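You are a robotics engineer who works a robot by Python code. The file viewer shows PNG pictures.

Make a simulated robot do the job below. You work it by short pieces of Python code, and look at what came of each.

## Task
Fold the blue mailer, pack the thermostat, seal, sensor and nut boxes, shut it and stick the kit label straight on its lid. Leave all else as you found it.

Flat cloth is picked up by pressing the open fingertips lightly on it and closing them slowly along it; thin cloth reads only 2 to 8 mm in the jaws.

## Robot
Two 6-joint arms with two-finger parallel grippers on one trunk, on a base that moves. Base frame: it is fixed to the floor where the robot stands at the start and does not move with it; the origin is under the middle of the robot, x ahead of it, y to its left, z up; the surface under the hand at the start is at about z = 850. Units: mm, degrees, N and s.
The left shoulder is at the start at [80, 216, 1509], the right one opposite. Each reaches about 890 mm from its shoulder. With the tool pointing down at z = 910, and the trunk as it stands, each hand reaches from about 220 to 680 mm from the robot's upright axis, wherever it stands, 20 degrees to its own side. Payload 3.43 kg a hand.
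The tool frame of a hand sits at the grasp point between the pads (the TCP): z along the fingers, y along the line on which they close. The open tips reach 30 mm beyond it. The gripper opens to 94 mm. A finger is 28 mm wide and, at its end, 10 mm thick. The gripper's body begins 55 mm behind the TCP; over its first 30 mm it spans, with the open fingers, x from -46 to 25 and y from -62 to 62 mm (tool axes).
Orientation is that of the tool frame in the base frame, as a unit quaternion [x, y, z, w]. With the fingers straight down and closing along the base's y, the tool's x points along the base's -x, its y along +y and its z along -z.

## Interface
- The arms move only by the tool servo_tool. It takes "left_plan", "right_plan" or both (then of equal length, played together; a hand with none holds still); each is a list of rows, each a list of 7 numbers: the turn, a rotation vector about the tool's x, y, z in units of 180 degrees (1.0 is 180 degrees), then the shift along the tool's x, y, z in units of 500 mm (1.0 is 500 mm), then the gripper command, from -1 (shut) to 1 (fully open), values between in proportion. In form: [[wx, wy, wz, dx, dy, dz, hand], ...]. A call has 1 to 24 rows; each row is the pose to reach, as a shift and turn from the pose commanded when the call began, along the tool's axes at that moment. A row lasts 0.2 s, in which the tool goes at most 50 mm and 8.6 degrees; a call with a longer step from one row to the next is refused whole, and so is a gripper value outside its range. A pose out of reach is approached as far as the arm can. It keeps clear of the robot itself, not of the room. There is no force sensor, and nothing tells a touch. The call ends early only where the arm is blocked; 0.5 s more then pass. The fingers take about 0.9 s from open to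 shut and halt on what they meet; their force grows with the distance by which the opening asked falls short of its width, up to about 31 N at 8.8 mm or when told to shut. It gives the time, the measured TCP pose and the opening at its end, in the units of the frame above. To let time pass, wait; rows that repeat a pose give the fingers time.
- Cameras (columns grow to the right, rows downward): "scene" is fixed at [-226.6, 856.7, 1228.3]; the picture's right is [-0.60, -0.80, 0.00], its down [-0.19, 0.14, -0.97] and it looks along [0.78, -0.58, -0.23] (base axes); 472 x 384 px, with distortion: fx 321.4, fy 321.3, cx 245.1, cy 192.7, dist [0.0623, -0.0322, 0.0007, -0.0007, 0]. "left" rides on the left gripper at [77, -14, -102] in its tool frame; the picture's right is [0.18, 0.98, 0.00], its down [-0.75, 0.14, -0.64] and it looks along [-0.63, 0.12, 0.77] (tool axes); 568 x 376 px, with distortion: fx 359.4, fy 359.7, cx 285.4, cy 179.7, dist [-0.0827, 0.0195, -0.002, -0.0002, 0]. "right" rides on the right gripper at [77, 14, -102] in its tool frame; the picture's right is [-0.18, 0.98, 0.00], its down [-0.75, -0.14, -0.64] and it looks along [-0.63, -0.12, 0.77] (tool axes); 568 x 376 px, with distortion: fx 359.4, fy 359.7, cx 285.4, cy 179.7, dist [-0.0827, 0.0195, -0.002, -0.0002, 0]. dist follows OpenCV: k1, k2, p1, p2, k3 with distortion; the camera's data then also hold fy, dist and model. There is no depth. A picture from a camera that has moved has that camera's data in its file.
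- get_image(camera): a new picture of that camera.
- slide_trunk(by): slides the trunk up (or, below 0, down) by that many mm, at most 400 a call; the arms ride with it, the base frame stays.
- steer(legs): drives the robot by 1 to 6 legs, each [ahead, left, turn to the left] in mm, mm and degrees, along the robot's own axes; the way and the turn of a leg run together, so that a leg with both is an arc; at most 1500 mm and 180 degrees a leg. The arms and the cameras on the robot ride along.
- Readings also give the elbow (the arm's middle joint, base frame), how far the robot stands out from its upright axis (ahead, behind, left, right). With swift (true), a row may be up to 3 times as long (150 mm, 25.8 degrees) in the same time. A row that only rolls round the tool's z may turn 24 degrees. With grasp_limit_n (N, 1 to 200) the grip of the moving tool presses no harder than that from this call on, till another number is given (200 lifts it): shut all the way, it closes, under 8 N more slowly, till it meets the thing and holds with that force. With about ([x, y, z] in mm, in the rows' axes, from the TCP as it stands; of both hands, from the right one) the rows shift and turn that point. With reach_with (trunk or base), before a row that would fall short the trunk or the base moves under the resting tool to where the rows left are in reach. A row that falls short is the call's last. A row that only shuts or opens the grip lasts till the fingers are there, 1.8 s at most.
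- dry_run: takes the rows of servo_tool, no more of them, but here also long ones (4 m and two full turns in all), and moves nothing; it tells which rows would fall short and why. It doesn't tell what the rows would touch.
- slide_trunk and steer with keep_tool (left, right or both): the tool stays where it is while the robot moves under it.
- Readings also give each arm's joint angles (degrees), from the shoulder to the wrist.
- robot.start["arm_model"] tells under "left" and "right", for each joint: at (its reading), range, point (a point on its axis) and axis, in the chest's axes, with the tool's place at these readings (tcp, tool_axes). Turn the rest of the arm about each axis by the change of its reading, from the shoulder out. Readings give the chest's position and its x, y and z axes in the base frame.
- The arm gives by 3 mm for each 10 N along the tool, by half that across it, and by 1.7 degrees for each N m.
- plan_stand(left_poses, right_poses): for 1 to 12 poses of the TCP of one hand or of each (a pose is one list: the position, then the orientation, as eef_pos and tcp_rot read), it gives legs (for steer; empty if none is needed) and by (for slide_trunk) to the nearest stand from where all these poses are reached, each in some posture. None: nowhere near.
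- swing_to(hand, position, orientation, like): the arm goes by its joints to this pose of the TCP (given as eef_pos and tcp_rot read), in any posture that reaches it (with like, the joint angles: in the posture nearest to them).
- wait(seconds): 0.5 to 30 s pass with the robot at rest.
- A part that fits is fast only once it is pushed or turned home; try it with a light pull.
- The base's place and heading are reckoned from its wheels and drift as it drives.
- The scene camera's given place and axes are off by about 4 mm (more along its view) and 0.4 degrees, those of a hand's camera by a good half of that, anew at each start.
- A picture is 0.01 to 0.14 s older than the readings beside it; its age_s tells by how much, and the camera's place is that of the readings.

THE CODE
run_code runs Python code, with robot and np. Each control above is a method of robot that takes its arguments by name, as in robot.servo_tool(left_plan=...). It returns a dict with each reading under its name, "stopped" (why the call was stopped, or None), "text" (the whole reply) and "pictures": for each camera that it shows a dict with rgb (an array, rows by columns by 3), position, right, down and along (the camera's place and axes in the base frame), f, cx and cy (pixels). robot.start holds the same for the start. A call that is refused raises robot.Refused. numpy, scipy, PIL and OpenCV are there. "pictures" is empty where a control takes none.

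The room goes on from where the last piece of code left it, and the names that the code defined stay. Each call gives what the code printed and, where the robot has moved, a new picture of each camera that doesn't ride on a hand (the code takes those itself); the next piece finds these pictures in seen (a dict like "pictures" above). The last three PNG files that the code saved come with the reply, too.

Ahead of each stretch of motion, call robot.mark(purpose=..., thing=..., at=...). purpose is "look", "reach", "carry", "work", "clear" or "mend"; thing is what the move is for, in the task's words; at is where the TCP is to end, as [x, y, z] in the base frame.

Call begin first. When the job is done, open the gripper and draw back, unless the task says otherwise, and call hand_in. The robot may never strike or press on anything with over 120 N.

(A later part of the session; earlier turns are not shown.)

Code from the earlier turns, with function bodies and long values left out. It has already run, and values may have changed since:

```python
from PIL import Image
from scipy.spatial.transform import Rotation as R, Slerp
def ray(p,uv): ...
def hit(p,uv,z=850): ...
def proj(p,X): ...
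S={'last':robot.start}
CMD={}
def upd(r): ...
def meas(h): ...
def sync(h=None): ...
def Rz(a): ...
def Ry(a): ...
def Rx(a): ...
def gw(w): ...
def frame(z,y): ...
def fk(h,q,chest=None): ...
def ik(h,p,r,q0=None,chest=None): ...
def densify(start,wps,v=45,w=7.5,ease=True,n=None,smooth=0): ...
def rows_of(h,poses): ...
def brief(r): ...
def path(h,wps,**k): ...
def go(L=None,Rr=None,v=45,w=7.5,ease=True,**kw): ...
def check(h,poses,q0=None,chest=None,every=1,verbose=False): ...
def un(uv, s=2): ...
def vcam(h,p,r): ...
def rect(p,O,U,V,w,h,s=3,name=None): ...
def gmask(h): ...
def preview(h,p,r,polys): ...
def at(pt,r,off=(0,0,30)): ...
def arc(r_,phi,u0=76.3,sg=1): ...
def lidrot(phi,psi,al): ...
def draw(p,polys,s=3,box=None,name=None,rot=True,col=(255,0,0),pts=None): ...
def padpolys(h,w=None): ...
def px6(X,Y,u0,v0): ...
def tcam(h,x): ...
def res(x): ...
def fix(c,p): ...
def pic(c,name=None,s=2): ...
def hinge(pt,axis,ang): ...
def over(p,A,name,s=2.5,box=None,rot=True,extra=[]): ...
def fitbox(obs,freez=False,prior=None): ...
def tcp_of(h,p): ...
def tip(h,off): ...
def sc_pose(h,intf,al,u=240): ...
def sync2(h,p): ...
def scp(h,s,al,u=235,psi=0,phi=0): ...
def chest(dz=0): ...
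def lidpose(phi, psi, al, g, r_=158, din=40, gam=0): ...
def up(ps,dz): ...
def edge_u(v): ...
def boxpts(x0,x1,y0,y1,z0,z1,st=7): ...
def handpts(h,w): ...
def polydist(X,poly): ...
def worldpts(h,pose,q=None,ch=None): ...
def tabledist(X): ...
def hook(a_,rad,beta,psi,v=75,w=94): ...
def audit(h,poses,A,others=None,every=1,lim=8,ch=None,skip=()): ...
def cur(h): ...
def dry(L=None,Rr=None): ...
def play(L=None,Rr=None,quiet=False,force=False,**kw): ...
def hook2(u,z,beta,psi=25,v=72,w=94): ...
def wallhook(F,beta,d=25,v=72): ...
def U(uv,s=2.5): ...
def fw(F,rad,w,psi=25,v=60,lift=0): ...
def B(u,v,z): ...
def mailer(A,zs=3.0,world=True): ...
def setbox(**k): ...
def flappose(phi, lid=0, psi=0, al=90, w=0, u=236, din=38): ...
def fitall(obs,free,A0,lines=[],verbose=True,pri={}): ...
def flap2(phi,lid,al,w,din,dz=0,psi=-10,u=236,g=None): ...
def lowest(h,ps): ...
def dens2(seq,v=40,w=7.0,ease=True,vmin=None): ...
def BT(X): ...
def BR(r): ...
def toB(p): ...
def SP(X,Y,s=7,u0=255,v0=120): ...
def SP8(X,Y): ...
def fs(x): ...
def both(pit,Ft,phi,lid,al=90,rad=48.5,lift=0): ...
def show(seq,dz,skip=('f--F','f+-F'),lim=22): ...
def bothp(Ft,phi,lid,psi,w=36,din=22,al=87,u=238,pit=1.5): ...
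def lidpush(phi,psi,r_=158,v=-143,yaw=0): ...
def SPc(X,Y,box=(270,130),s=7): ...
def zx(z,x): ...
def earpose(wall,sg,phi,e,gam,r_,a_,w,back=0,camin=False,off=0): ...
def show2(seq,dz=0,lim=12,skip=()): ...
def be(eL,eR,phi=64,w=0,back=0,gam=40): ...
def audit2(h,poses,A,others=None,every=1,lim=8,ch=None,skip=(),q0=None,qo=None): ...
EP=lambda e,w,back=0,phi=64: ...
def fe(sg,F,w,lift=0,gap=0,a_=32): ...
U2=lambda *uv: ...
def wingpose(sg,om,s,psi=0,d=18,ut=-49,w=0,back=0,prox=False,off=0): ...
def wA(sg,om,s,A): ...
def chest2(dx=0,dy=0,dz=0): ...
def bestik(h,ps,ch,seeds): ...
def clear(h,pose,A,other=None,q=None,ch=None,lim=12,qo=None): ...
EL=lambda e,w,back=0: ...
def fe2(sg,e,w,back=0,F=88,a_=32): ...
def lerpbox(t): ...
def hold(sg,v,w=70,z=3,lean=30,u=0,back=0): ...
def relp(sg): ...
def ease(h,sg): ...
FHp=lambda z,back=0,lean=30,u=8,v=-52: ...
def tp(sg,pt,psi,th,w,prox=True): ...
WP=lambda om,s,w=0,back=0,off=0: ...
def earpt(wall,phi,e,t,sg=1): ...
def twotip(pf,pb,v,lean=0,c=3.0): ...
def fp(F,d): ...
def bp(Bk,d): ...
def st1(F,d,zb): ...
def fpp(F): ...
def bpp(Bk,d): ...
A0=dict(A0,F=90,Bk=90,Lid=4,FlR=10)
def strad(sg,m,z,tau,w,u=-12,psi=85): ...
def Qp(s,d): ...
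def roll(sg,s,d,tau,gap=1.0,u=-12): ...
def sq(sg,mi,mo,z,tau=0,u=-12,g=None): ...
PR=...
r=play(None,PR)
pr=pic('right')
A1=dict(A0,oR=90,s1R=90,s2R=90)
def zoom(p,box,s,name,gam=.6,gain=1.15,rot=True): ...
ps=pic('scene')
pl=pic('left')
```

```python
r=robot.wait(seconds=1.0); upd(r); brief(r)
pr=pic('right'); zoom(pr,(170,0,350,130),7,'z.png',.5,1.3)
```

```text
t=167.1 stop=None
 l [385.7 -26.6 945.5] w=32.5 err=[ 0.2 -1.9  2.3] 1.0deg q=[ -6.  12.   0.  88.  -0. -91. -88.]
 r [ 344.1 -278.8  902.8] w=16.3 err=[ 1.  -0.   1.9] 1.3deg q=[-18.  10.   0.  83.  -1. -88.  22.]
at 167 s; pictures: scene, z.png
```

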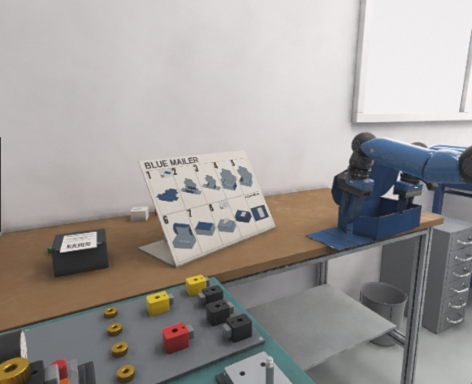

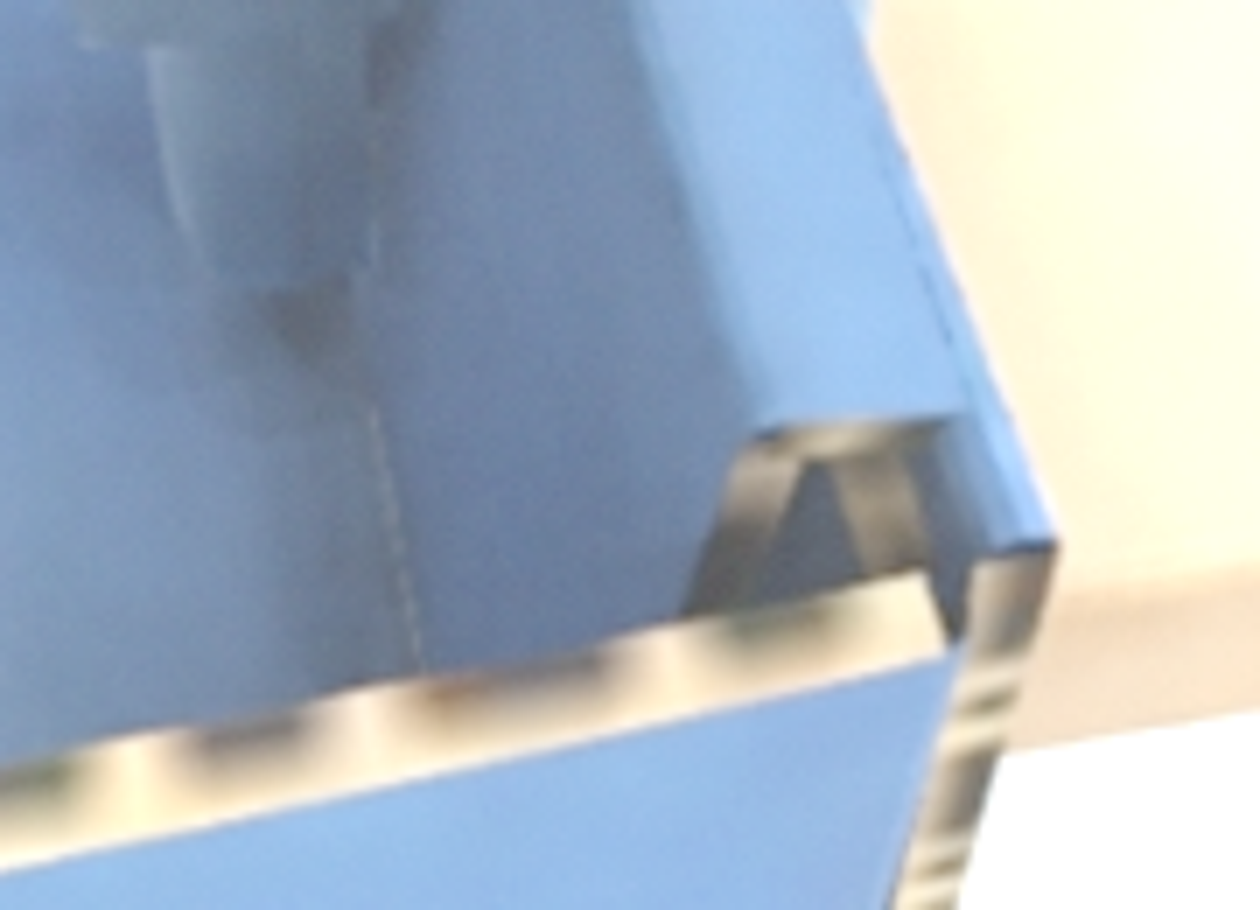

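```python
def about(pose,pt,rot,shift=(0,0,0),g=None):
    """turn pose about box point pt by rot (box axes), then shift (box axes)"""
    bb=BR(R.identity()); c=B(*pt); Rw=bb*rot*bb.inv()
    return (c+Rw.apply(pose[0]-c)+bb.apply(shift),Rw*pose[1],pose[2] if g is None else g)
r0=cur('right')
PR=[about(r0,(0,-117.5,78),Rx(-a),(0,0,dz)) for a,dz in ((2,-1),(4,-2),(6,-3),(7.5,-3.5))]
print([np.round(toB(p[0]+p[1].apply([0,0,30])),1) for p in [r0]+PR])
r=play(None,PR); print([l for l in r['text'].split('\n') if not any(l.startswith(k) for k in r.keys())])
pr=pic('right'); zoom(pr,(170,0,350,130),7,'z.png',.5,1.3); over(pr,A1,'r.png',2)
```

```text
[array([ -12. , -112.4,   21. ]), array([ -12. , -114.3,   19.9]), array([ -12. , -116.3,   18.8]), array([ -12. , -118.3,   17.8]), array([ -12. , -119.8,   17.3])]
dry: every row is in reach 
t=168.4 stop=None
 l [385.5 -26.7 945.5] w=32.7 err=[-0.  -2.   2.3] 1.0deg q=[ -6.  12.   0.  88.  -0. -91. -88.]
 r [ 343.6 -279.5  901.7] w=17.6 err=[0.8 2.8 4.8] 3.9deg q=[-20.  12.   0.  82.  -6. -90.  23.]
[]
at 168 s; pictures: scene, z.png, r.png
```

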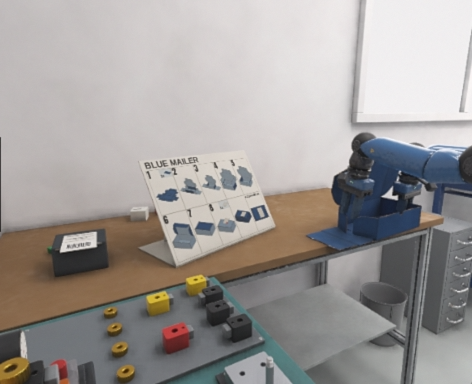

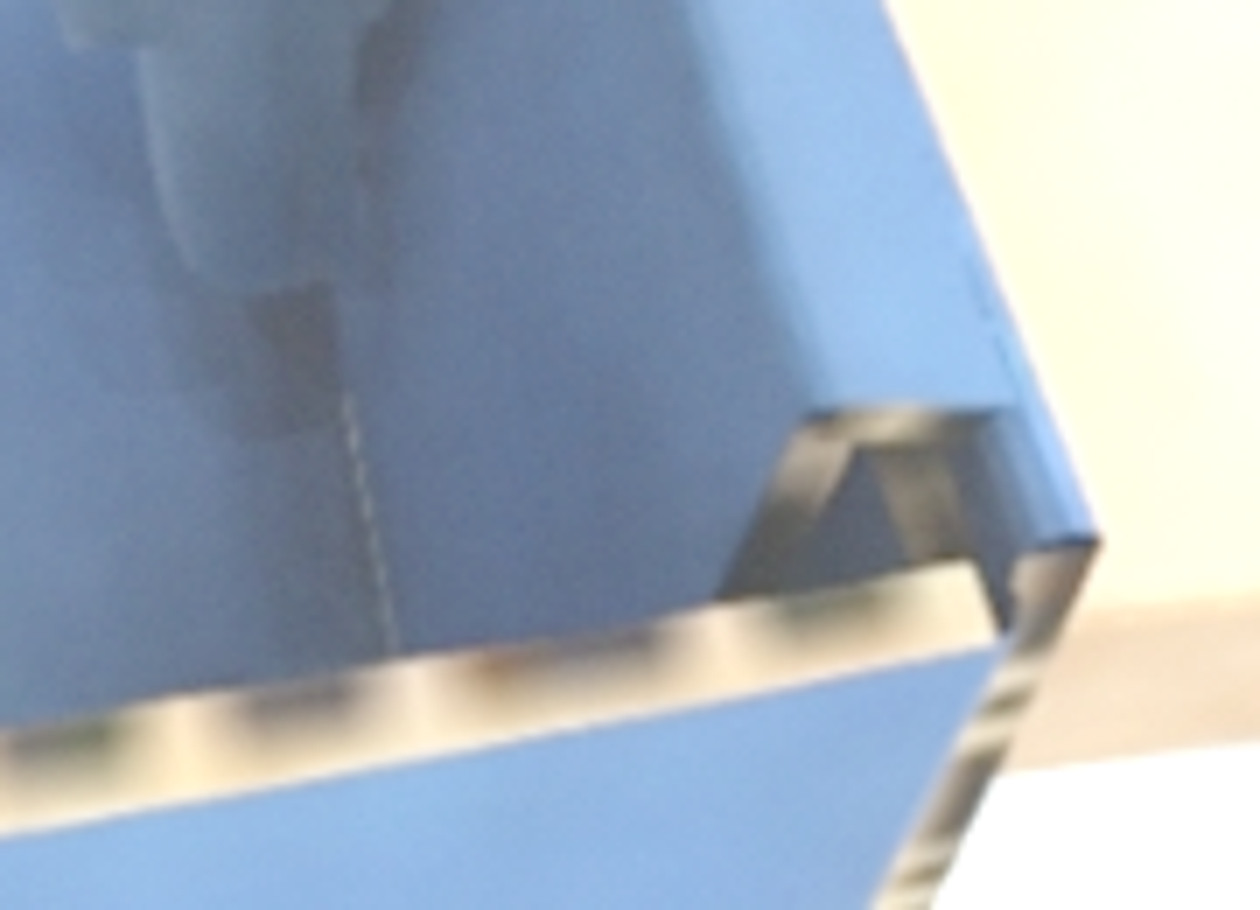

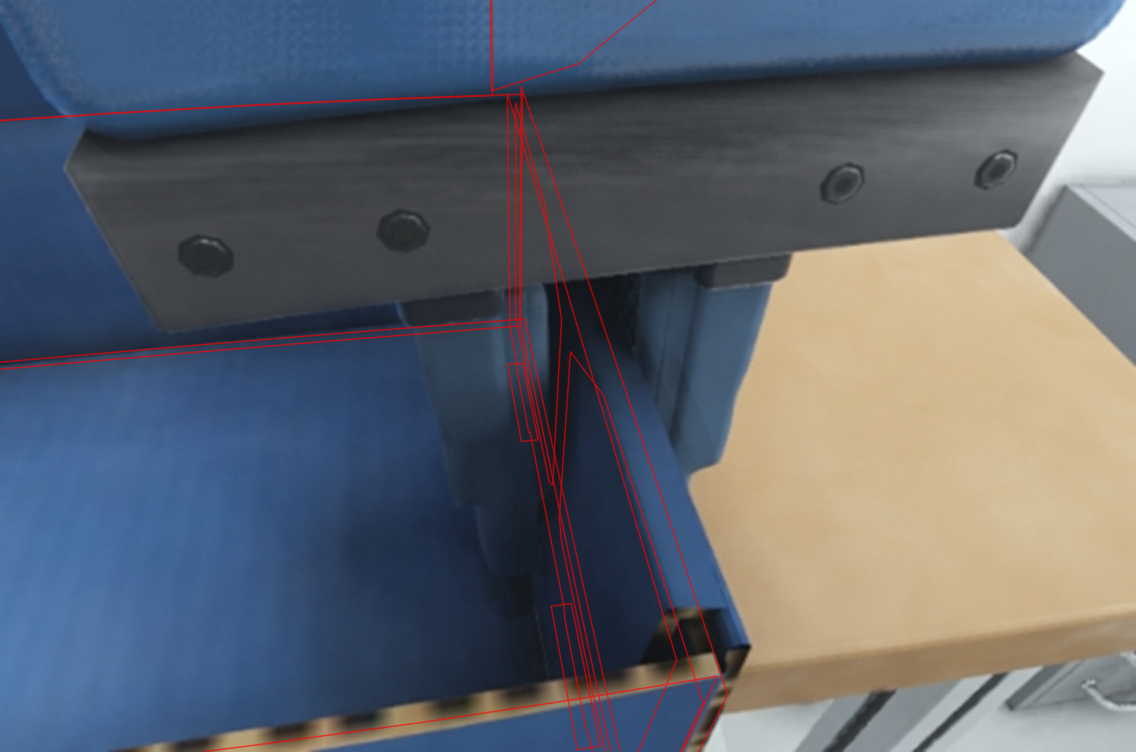

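```python
PR=[sq(-1,15,-7,21,-4,g=gw(29)),sq(-1,18.5,-10.5,20.5,-5,g=gw(32)),sq(-1,21,-11.5,15,-6,g=gw(32.5)),sq(-1,21.5,-11.5,9.5,-6,g=gw(32.5))]
audit2('right',PR,A1,lim=3)
robot.mark(purpose='work',thing='blue mailer: press the right inner wall out until its tabs drop in',at=list(map(float,PR[-1][0])))
play(None,PR)
pr=pic('right'); zoom(pr,(150,0,350,140),6,'z.png',.5,1.3); over(pr,A1,'r.png',2); print(tip('right',(0,16,30)),tip('right',(0,-16,30)))
```

```text
right 4 rows, ik 0.0 min [-21.  12.   0.  78.  -8. -90.  24.] max [-20.  13.   0.  81.  -6. -89.  26.] step 2.0 end [-21.  13.   0.  78.  -8. -89.  26.]
dry: every row is in reach 
t=169.5 stop=None
 l [385.5 -27.3 945.7] w=32.7 err=[-0.  -2.6  2.5] 0.9deg q=[ -6.  12.   0.  88.  -0. -91. -88.]
 r [ 343.7 -276.3  893. ] w=31.9 err=[ 0.2 -2.1  2.1] 0.4deg q=[-21.  13.   0.  78.  -7. -89.  25.]
[-11.5 -96.9  11.7] [ -11.6 -128.7   14.9]
at 170 s; pictures: scene, z.png, r.png
```

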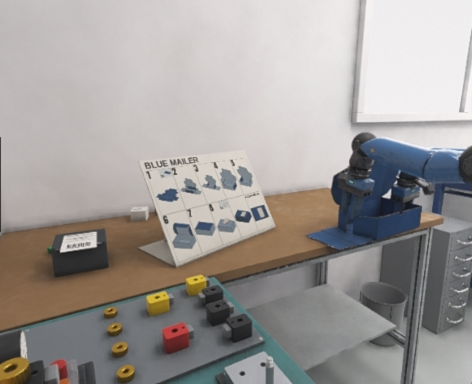

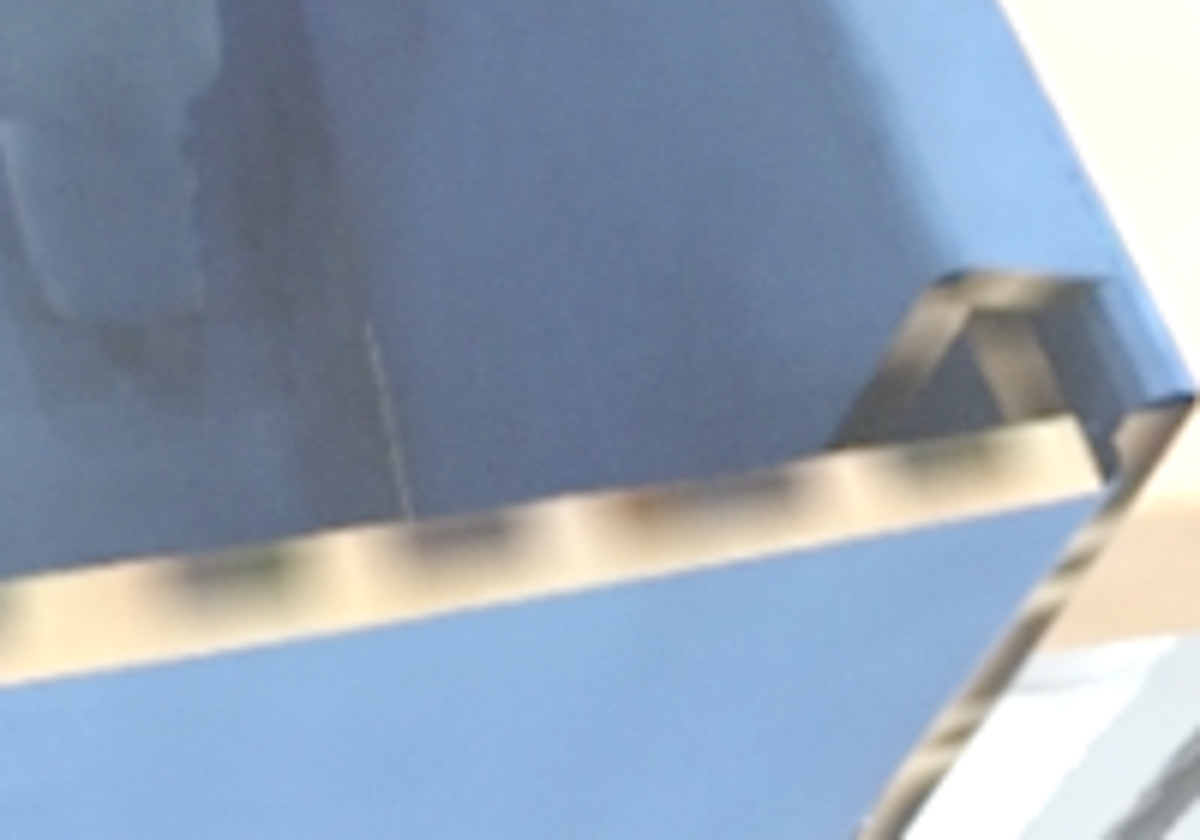

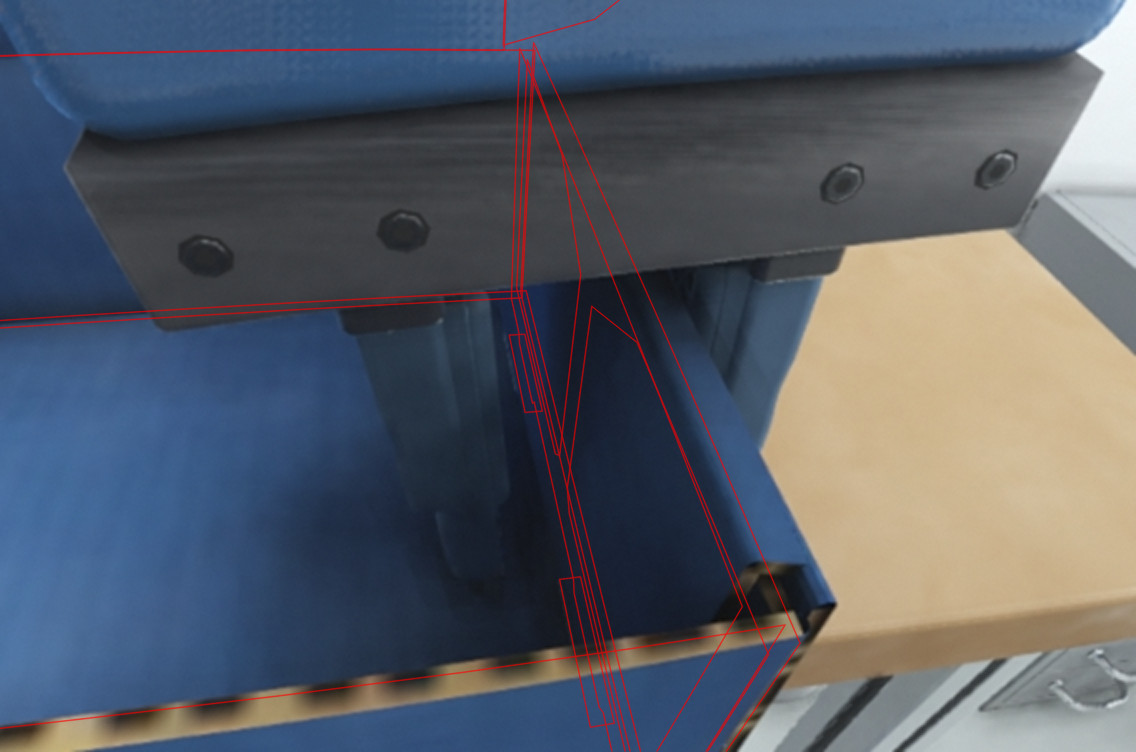

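```python
PR=[sq(-1,19.5,-10.5,9,-6,g=gw(25)),sq(-1,16,-10,8.5,-6,g=gw(19)),sq(-1,13,-9.5,8.5,-6,g=-1.),sq(-1,10.5,-9.5,8.5,-6,g=-1.),sq(-1,10.5,-9.5,8.5,-6,g=-1.)]
r=play(None,PR); print([l for l in r['text'].split('\n') if not any(l.startswith(k) for k in r.keys())], [k for k in r.keys() if k not in ('text','pictures')][-3:])
pr=pic('right'); zoom(pr,(150,0,350,140),6,'z.png',.5,1.3); over(pr,A1,'r.png',2); print(tip('right',(0,10,30)),tip('right',(0,-10,30)))
```

```text
dry: every row is in reach 
t=171.1 stop=None
 l [385.8 -26.7 945.5] w=32.0 err=[ 0.3 -2.   2.3] 0.9deg q=[ -6.  12.   0.  88.  -0. -91. -88.]
 r [ 343.6 -278.1  892.7] w=14.6 err=[0.5 0.6 3.4] 2.2deg q=[-20.  12.   0.  79.  -6. -88.  24.]
[] ['stands out', 'chest position', 'chest axes']
[ -11.5 -103.7   12.2] [ -11.3 -123.6   13.6]
at 171 s; pictures: scene, z.png, r.png
```

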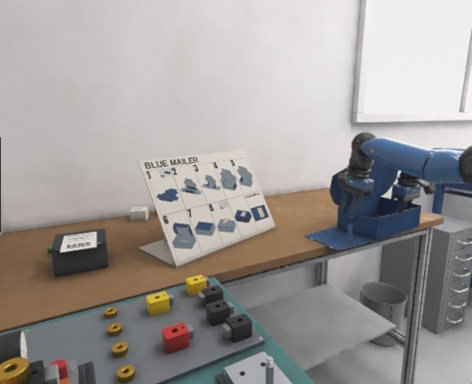

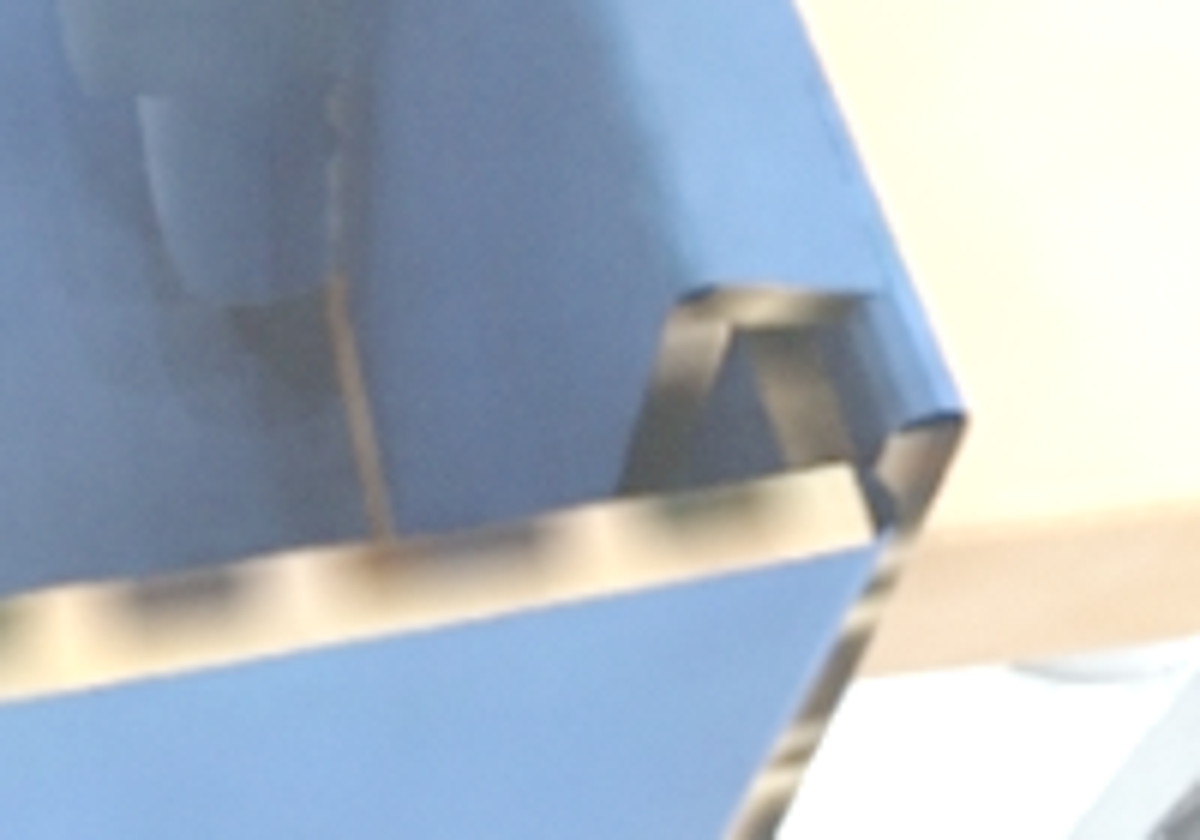

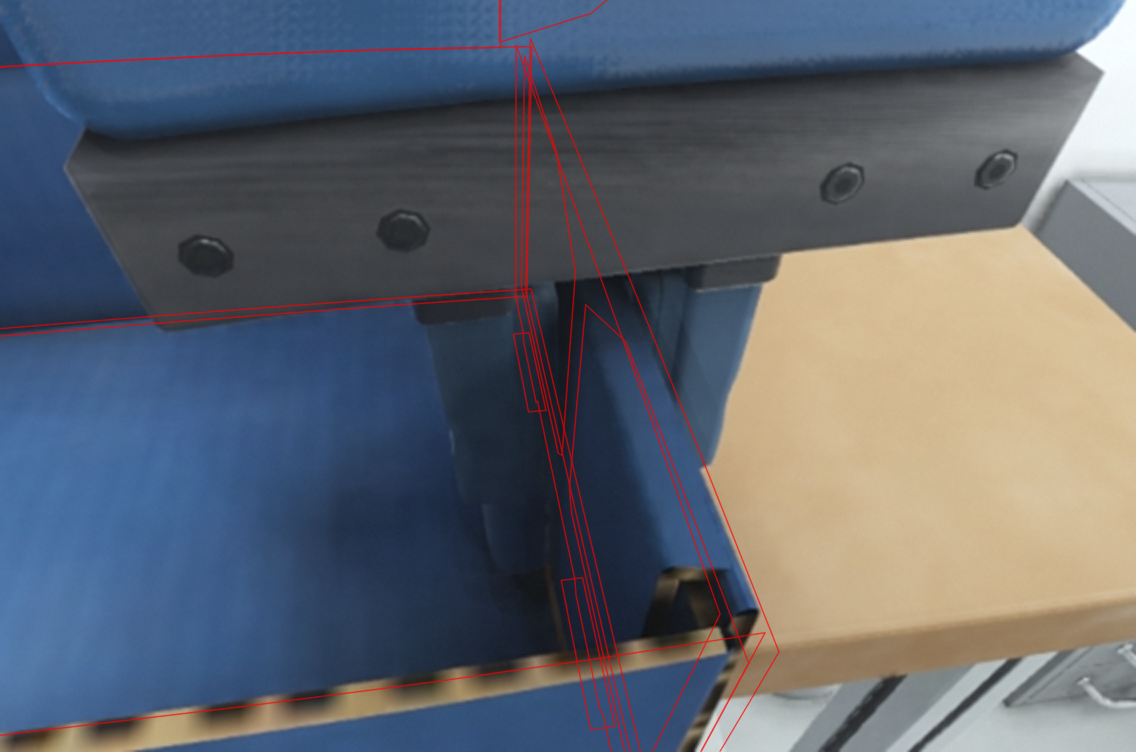

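```python
ps=pic('scene'); over(ps,A1,'s.png',6,(290,130,472,260),False)
r0=cur('right')
PR=[about(r0,(0,-113,12),Rx(2),(0,0.5,0),gw(11.5)),about(r0,(0,-113,12),Rx(4),(0,1,-.5),gw(11.5)),about(r0,(0,-113,12),Rx(4),(0,1,-1.5),gw(11.5)),about(r0,(0,-113,12),Rx(4),(0,1,-2),gw(11.5))]
r=play(None,PR); print([l for l in r['text'].split('\n') if not any(l.startswith(k) for k in r.keys())], [k for k in r.keys() if k not in ('text','pictures')][-3:])
pr=pic('right'); zoom(pr,(150,0,350,140),6,'z.png',.5,1.3); over(pr,A1,'r.png',2); print(tip('right',(0,7,30)),tip('right',(0,-7,30)))
```

```text
dry: every row is in reach 
t=172.0 stop=None
 l [386.1 -26.7 946.2] w=32.3 err=[ 0.6 -2.   3. ] 0.9deg q=[ -6.  12.   0.  88.  -0. -91. -88.]
 r [ 341.6 -277.9  888.4] w=14.2 err=[-1.4  1.7  1.2] 0.7deg q=[-19.  11.   0.  80.  -3. -87.  23.]
[] ['stands out', 'chest position', 'chest axes']
[ -13.5 -105.3    8.4] [ -13.4 -119.3    8.7]
at 172 s; pictures: scene, s.png, z.png, r.png
```

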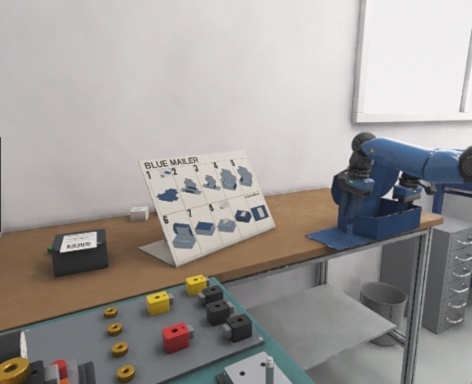

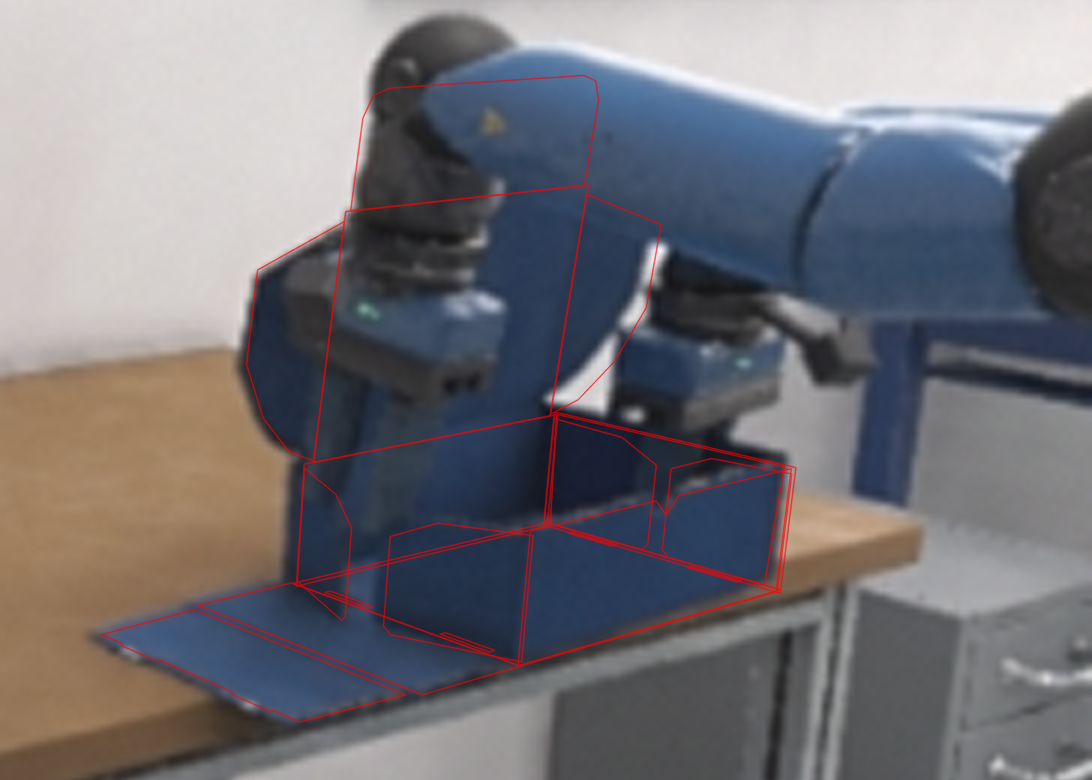

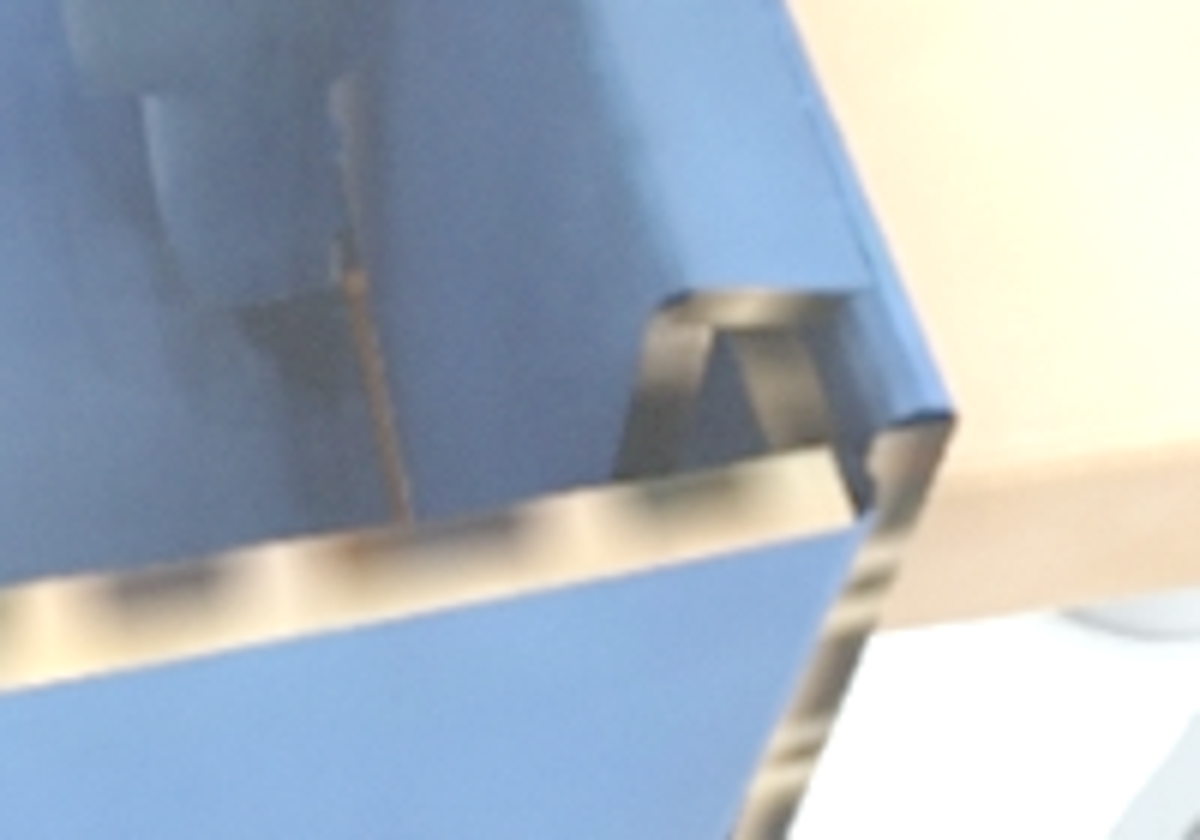

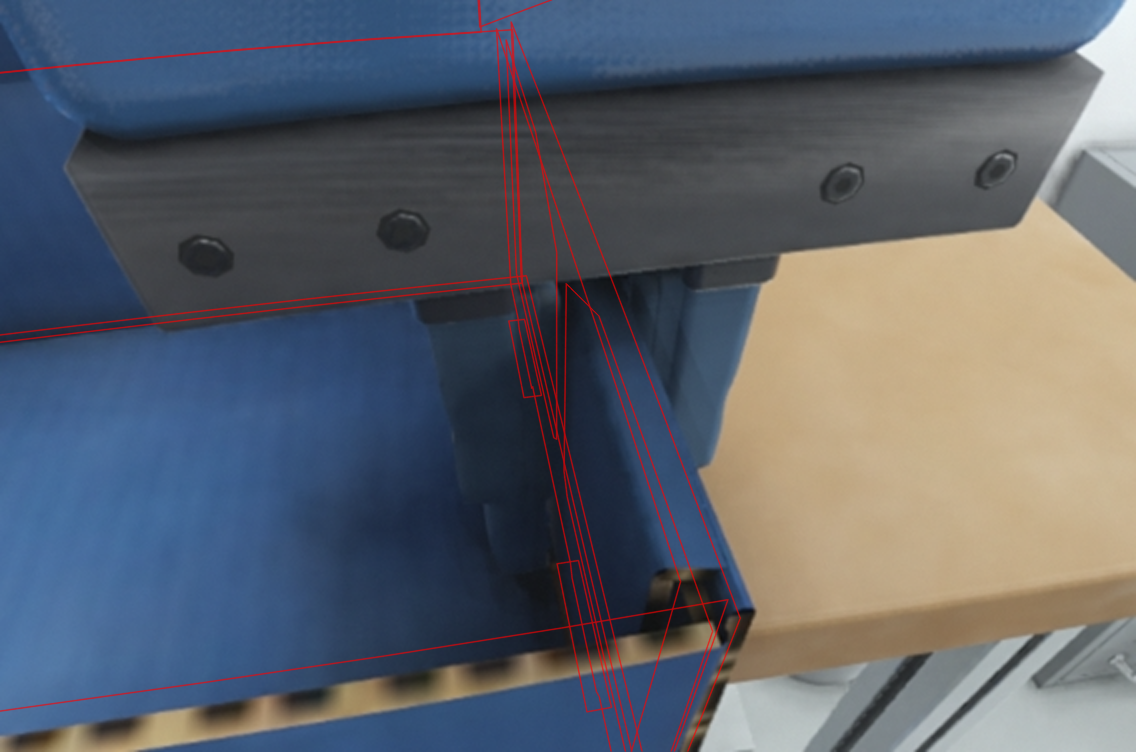

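```python
PR=[sq(-1,11,-3,9,-2,g=gw(30)),sq(-1,18.5,-11.5,22,-1),sq(-1,18.5,-11.5,55,0),sq(-1,19,-11,84,0),sq(-1,28,-2,92,0),sq(-1,41,11,90,0),sq(-1,44,14,85,0)]
audit2('right',PR,A1,cur('left'),lim=3,qo=S['last']['left_joint angles'])
play(None,PR)
pr=pic('right'); zoom(pr,(60,0,420,200),3.5,'z.png',.6,1.2); over(pr,A1,'r.png',2.5); print(tip('right',(0,15,30)),tip('right',(0,-15,30)))
```

```text
right 7 rows, ik 0.0 min [ -21.   11.    0.   79.   -4. -101.   22.] max [-18.  13.   0.  93.  -2. -87.  25.] step 6.0 end [ -21.   13.    0.   91.   -2. -100.   25.]
dry: every row is in reach 
t=173.8 stop=None
 l [386.1 -26.4 946.1] w=32.3 err=[ 0.6 -1.7  2.9] 0.9deg q=[ -6.  12.   0.  88.  -0. -91. -88.]
 r [ 344.  -252.9  966.8] w=30.2 err=[-1.4  0.6  1.9] 0.4deg q=[ -21.   13.    0.   92.   -2. -100.   25.]
[-13.6 -71.5  86.9] [ -13.4 -101.5   86.9]
at 174 s; pictures: scene, z.png, r.png
```

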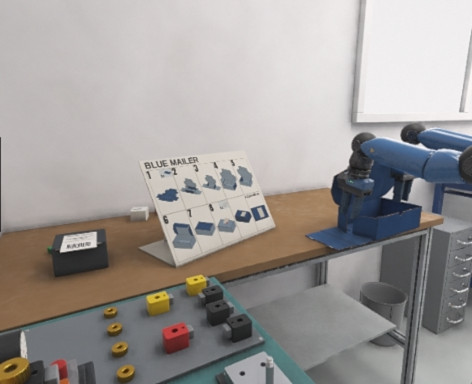

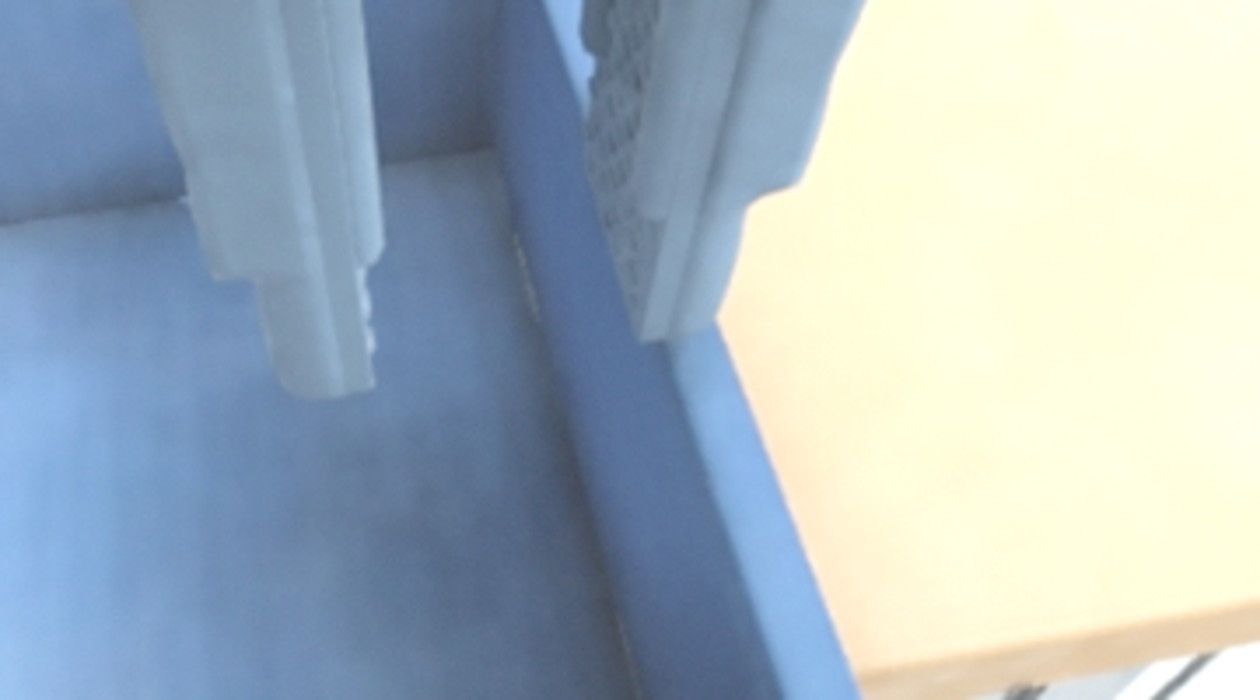

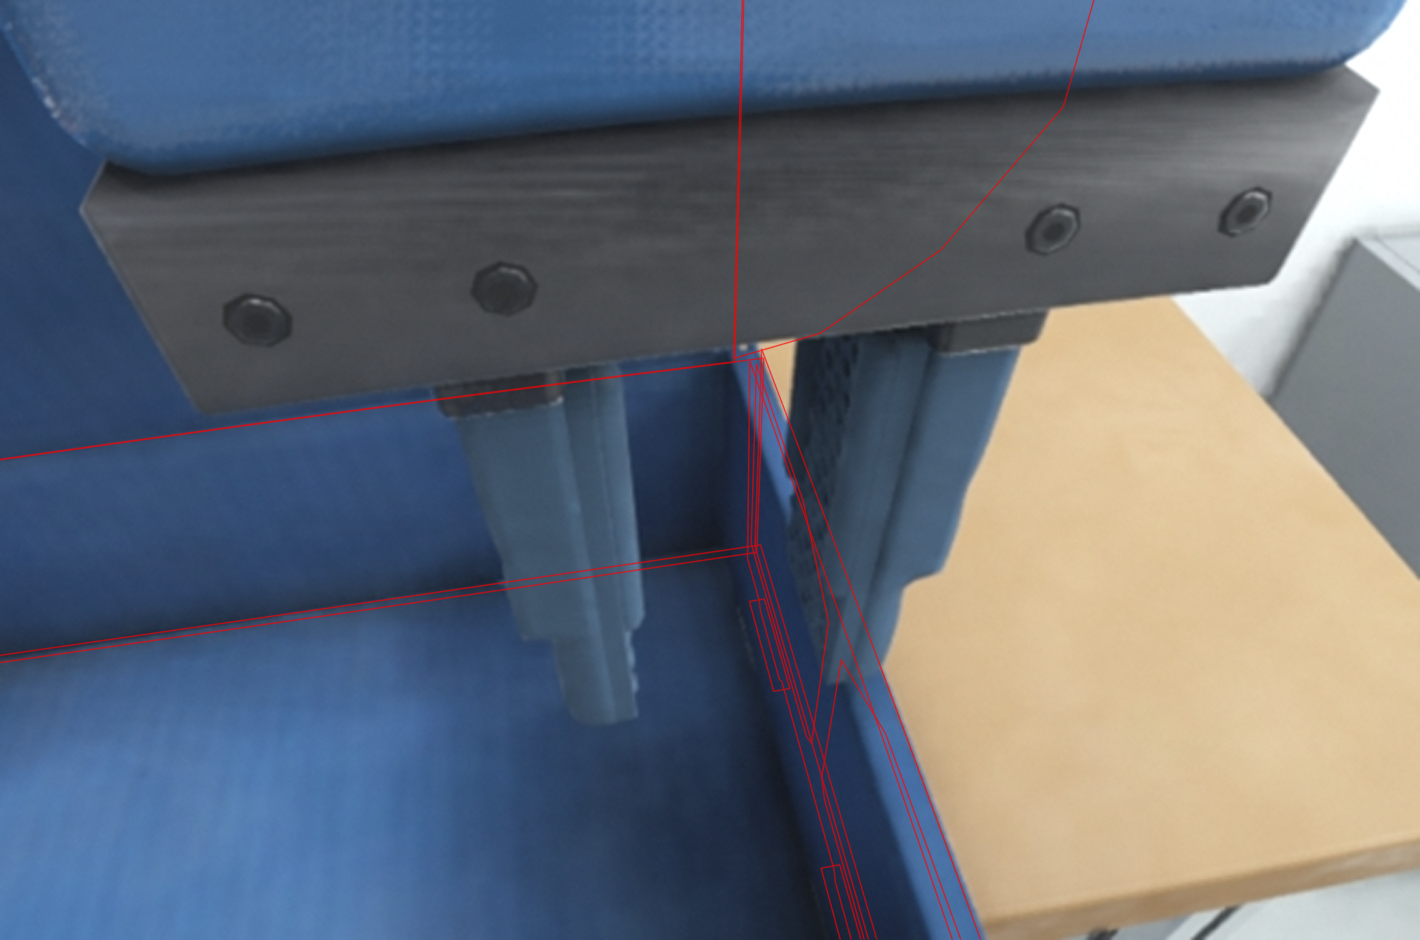

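```python
PR=[sq(-1,44,14,79,0),sq(-1,44,14,74.5,0),sq(-1,44,14,71.5,0)]
r=play(None,PR); print([l for l in r['text'].split('\n') if not any(l.startswith(k) for k in r.keys())])
pr=pic('right'); zoom(pr,(60,0,420,200),3.5,'z.png',.6,1.2); print(tip('right',(0,15,30)),tip('right',(0,-15,30)))
ps=pic('scene'); over(ps,A1,'s.png',6,(290,130,472,260),False)
```

```text
dry: every row is in reach 
t=174.6 stop=None
 l [385.9 -26.4 946.1] w=32.7 err=[ 0.4 -1.7  2.9] 1.2deg q=[ -6.  12.   0.  88.  -0. -91. -88.]
 r [ 344.8 -253.2  958.8] w=29.8 err=[-0.6  0.3  7.4] 0.4deg q=[-21.  13.   0.  90.  -2. -98.  25.]
[]
[-12.8 -71.8  78.9] [ -12.6 -101.8   78.9]
at 175 s; pictures: scene, z.png, s.png
```

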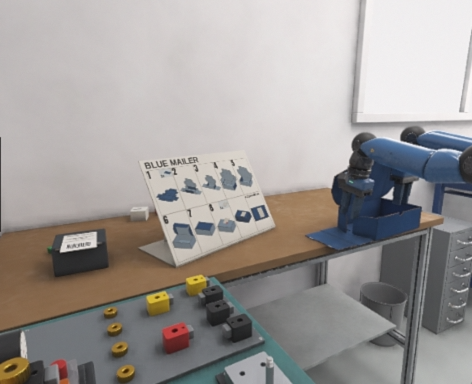

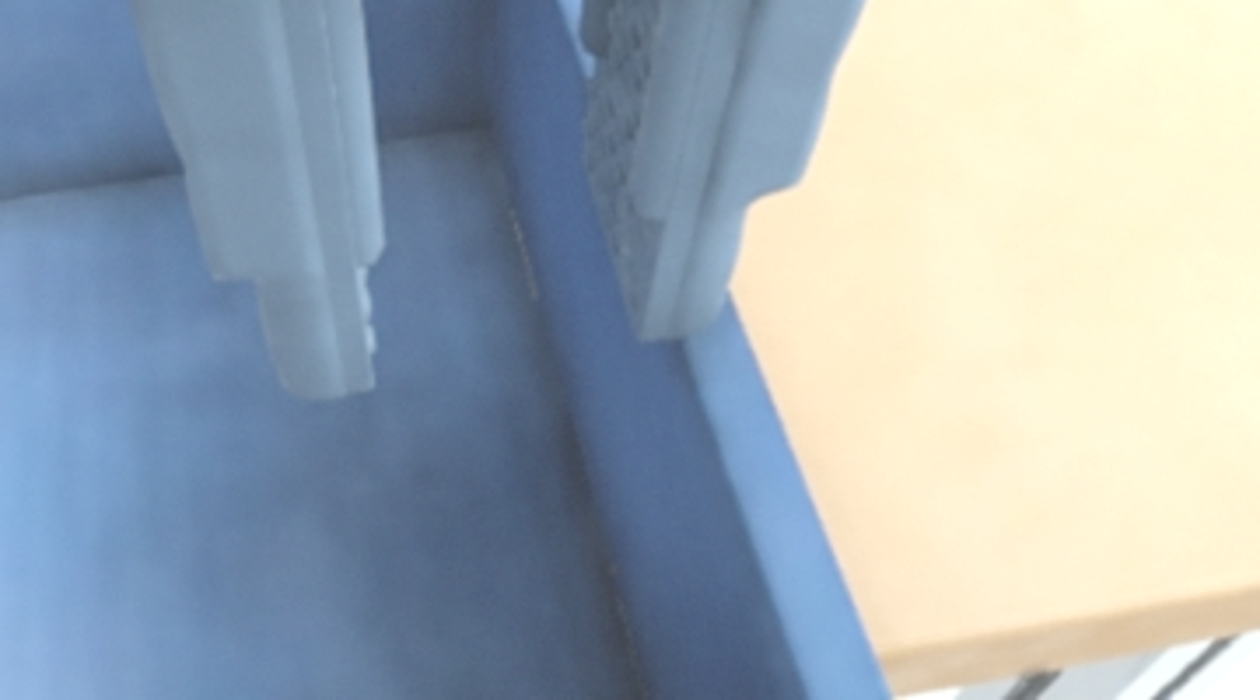

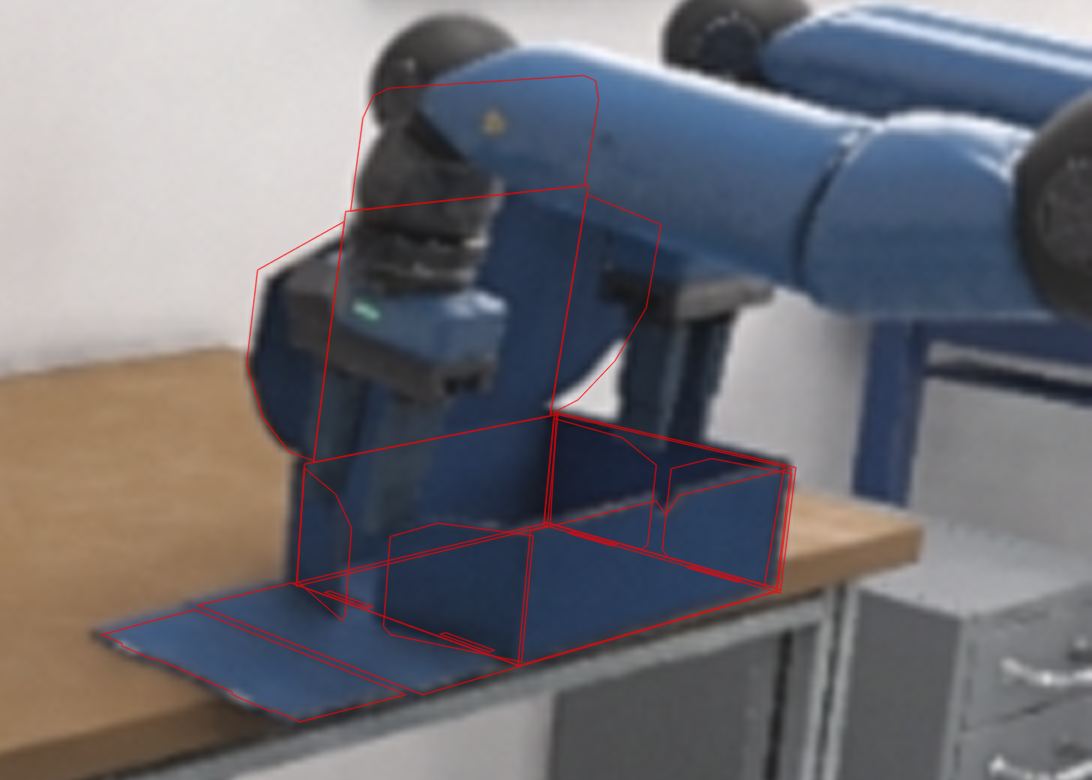

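```python
A0=dict(A0,oR=90,s1R=90,s2R=90,Lid=14,F=89,Bk=89); setbox(O=B(0,2.5,0)); bb=BR(R.identity())
print('bench edge',np.round([toB([335+0.131*(y+143),y,850]) for y in (-280,-170,60)],1))
WL=lambda om,s,w=0,back=0,off=0,psi=34: wingpose(1,om,s,psi,18,-57,w,back,True,off)
DZ=-55; ch=chest2(0,0,DZ)
l0=cur('left'); endL=WL(0,0,30,42,1,36)
sl=Slerp([0,1],R.concatenate([l0[1],endL[1]]))
up=np.array([0,0,-DZ]); 
PL=densify(l0,[(l0[0]+bb.apply([-6,3,22]),l0[1],l0[2]),(B(-40,190,135),sl(.3),gw(30)),(B(-95,250,115),sl(.7),gw(30)),(endL[0]+up,endL[1],endL[2])],v=40)
Q=audit2('left',PL,A0,cur('right'),lim=10,qo=S['last']['right_joint angles']); print(np.round(Q[:,:2].T)); dry(PL)
def door(v,z,lean,w=36,u=0): 
    a=np.radians(lean); return at((u,v,z),zx((0,np.sin(a),-np.cos(a)),(0,-1,0)),(12,0,30))+(gw(w),)
KS=[(0,0),(9,0),(18,0),(27,0),(36,0),(36,15),(36,30),(36,45),(36,60),(36,74),(46,62),(55,50)]
DR=door(94,3,14); qr=ik('right',*DR[:2],[-30,30,0,50,10,-80,-40],ch)[0]; print(np.round(qr))
QW=audit2('left',[endL]+[WL(*k) for k in KS],[A0]+[wA(1,*k,dict(A0,eFL=122,eBL=122)) for k in KS],DR,ch=ch,q0=Q[-1],lim=5,skip=('f+-iL','f--iL'),qo=qr); print(np.round(QW[:,[0,1,4,5]].T))
audit2('right',[DR]*len(KS),[wA(1,*k,dict(A0,eFL=122,eBL=122)) for k in KS],None,ch=ch,q0=qr,lim=6,skip=('f+-base','f--base','f+-table','f--table','f+-e','f--e'))
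r0=cur('right'); D1=door(172,98,10,u=-12); sl=Slerp([0,1],R.concatenate([r0[1],D1[1]]))
PR=densify(r0,[(r0[0]+bb.apply([-4,4,22]),r0[1],gw(36)),(B(-38,10,128),sl(.45),gw(36)),(B(-30,110,128),sl(.9),gw(36)),D1,door(174,55,10,u=-2),door(166,10,11)],v=42)
audit2('right',PR,A0,WL(0,0),ch=ch,lim=8,qo=QW[1])
```

```text
bench edge [[ -40.4 -118.4    0. ]
 [ -36.1   -7.6    0. ]
 [ -26.9  224.2    0. ]]
   l 0 [ -0. 145. 112.]  ['body-Lid 0', 'body-Tuck 2', 'body-FlL 0']
   l 1 [ -7. 151. 118.]  ['body-Lid 8', 'body-FlL 0']
   l 2 [-13. 158. 121.]  ['body-FlL 1']
   l 3 [-19. 165. 124.]  ['body-FlL 3']
   l 4 [-25. 172. 127.]  ['body-FlL 7']
left 23 rows, ik 0.0 min [  -6.    1.    0.   56.   -0. -105.  -89.] max [ 47.  12.   0.  93.  91. -88. -33.] step 5.0 end [ 47.   1.   0.  56.  91. -88. -33.]
[[-6. -3.  1.  4.  7. 10. 14. 17. 20. 23. 26. 29. 32. 34. 37. 40. 41. 43. 44. 45. 46. 47. 47.]
 [12. 12. 12. 12. 12. 12. 11. 11. 10. 10.  9.  9.  8.  8.  7.  6.  5.  5.  4.  3.  2.  1.  1.]]
dry: every row is in reach 
[-33.  31.   0.  57.  11. -80. -54.]
   l 10 [-82. 167.  85.]  ['f--OTHER 24']
   l 11 [-82. 159.  96.]  ['f+-OTHER 28', 'f--OTHER 17']
   l 12 [-82. 152. 104.]  ['f+-OTHER 22', 'f--OTHER 13']
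left 13 rows, ik 0.0 min [-13. -23.   0.  56. -27. -88. -34.] max [ 47.   1.   0. 119.  97. -37.  10.] step 27.0 end [-13. -23.   0. 119. -23. -42.  10.]
[[ 47.  39.  38.  37.  35.  31.  26.  19.   9.  -1. -11. -12. -13.]
 [  1.   1.  -4.  -8. -11. -14. -17. -20. -22. -23. -23. -23. -23.]
 [ 91.  97.  91.  85.  78.  71.  60.  45.  26.  -1. -27. -26. -23.]
 [-88. -79. -76. -72. -68. -64. -57. -49. -41. -37. -38. -40. -42.]]
   r 0 [-0. 98. 35.]  ['body-Lid 0', 'body-FlL 0', 'wrist-Lid 0', 'wrist-Tuck 0']
   r 1 [-0. 98. 35.]  ['body-Lid 0', 'body-FlL 0', 'wrist-Lid 0', 'wrist-Tuck 0']
   r 2 [-0. 98. 35.]  ['body-Lid 0', 'body-FlL 0', 'wrist-Lid 0', 'wrist-Tuck 0']
   r 3 [-0. 98. 35.]  ['f+-oL 5', 'f--oL 5', 'body-Lid 0', 'body-FlL 0', 'wrist-Lid 0', 'wrist-Tuck 0']
   r 4 [-0. 98. 35.]  ['f+-oL 4', 'f--oL 4', 'body-Lid 0', 'body-FlL 0', 'wrist-Lid 0', 'wrist-Tuck 0']
   r 5 [-0. 98. 35.]  ['f+-oL 4', 'f--oL 4', 'body-Lid 0', 'body-FlL 0', 'wrist-Lid 0', 'wrist-Tuck 0']
   r 6 [-0. 98. 35.]  ['f+-oL 4', 'f--oL 4', 'body-Lid 0', 'body-FlL 0', 'wrist-Lid 0', 'wrist-Tuck 0']
   r 7 [-0. 98. 35.]  ['f+-oL 4', 'f--oL 4', 'body-Lid 0', 'body-FlL 0', 'wrist-Lid 0', 'wrist-Tuck 0']
   r 8 [-0. 98. 35.]  ['f+-oL 4', 'f--oL 4', 'body-Lid 0', 'body-FlL 0', 'wrist-Lid 0', 'wrist-Tuck 0']
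   r 9 [-0. 98. 35.]  ['f+-oL 4', 'f--oL 4', 'body-Lid 0', 'body-FlL 0', 'wrist-Lid 0', 'wrist-Tuck 0']
   r 10 [-0. 98. 35.]  ['f+-oL 3', 'f--oL 3', 'body-Lid 0', 'body-FlL 0', 'wrist-Lid 0', 'wrist-Tuck 0']
   r 11 [-0. 98. 35.]  ['f+-oL 2', 'f--oL 2', 'body-Lid 0', 'body-FlL 0', 'wrist-Lid 0', 'wrist-Tuck 0']
right 12 rows, ik 0.0 min [-33.  31.   0.  57.  11. -80. -54.] max [-33.  31.   0.  57.  11. -80. -54.] step 0.0 end [-33.  31.   0.  57.  11. -80. -54.]
   r 7 [-36.  32. 128.]  ['body-Tuck 6']
   r 8 [-35.  49. 128.]  ['body-Lid 8', 'body-Tuck 3']
   r 9 [-33.  67. 128.]  ['body-Lid 6', 'body-Tuck 2']
   r 10 [-32.  84. 128.]  ['body-Lid 6', 'body-Tuck 1']
   r 11 [-31. 102. 128.]  ['body-Tuck 4']
   r 12 [-25. 131. 128.]  ['body-Tuck 4']
   r 13 [-14. 169. 129.]  ['body-FlL 1']
   r 14 [ -5. 180. 100.]  ['body-FlL 0']
   r 15 [ -1. 176.  61.]  ['body-FlL 0', 'wrist-Tuck 1']
   r 16 [ -0. 172.  42.]  ['body-FlL 0', 'wrist-Lid 8', 'wrist-Tuck 0', 'wrist-FlL 3']
right 17 rows, ik 0.0 min [ -40.   15.    0.   31.   -2. -110.  -48.] max [-22.  47.   0.  99.   8. -70.  25.] step 12.0 end [-39.  47.   0.  31.   8. -70. -48.]
at 175 s; pictures: scene
```

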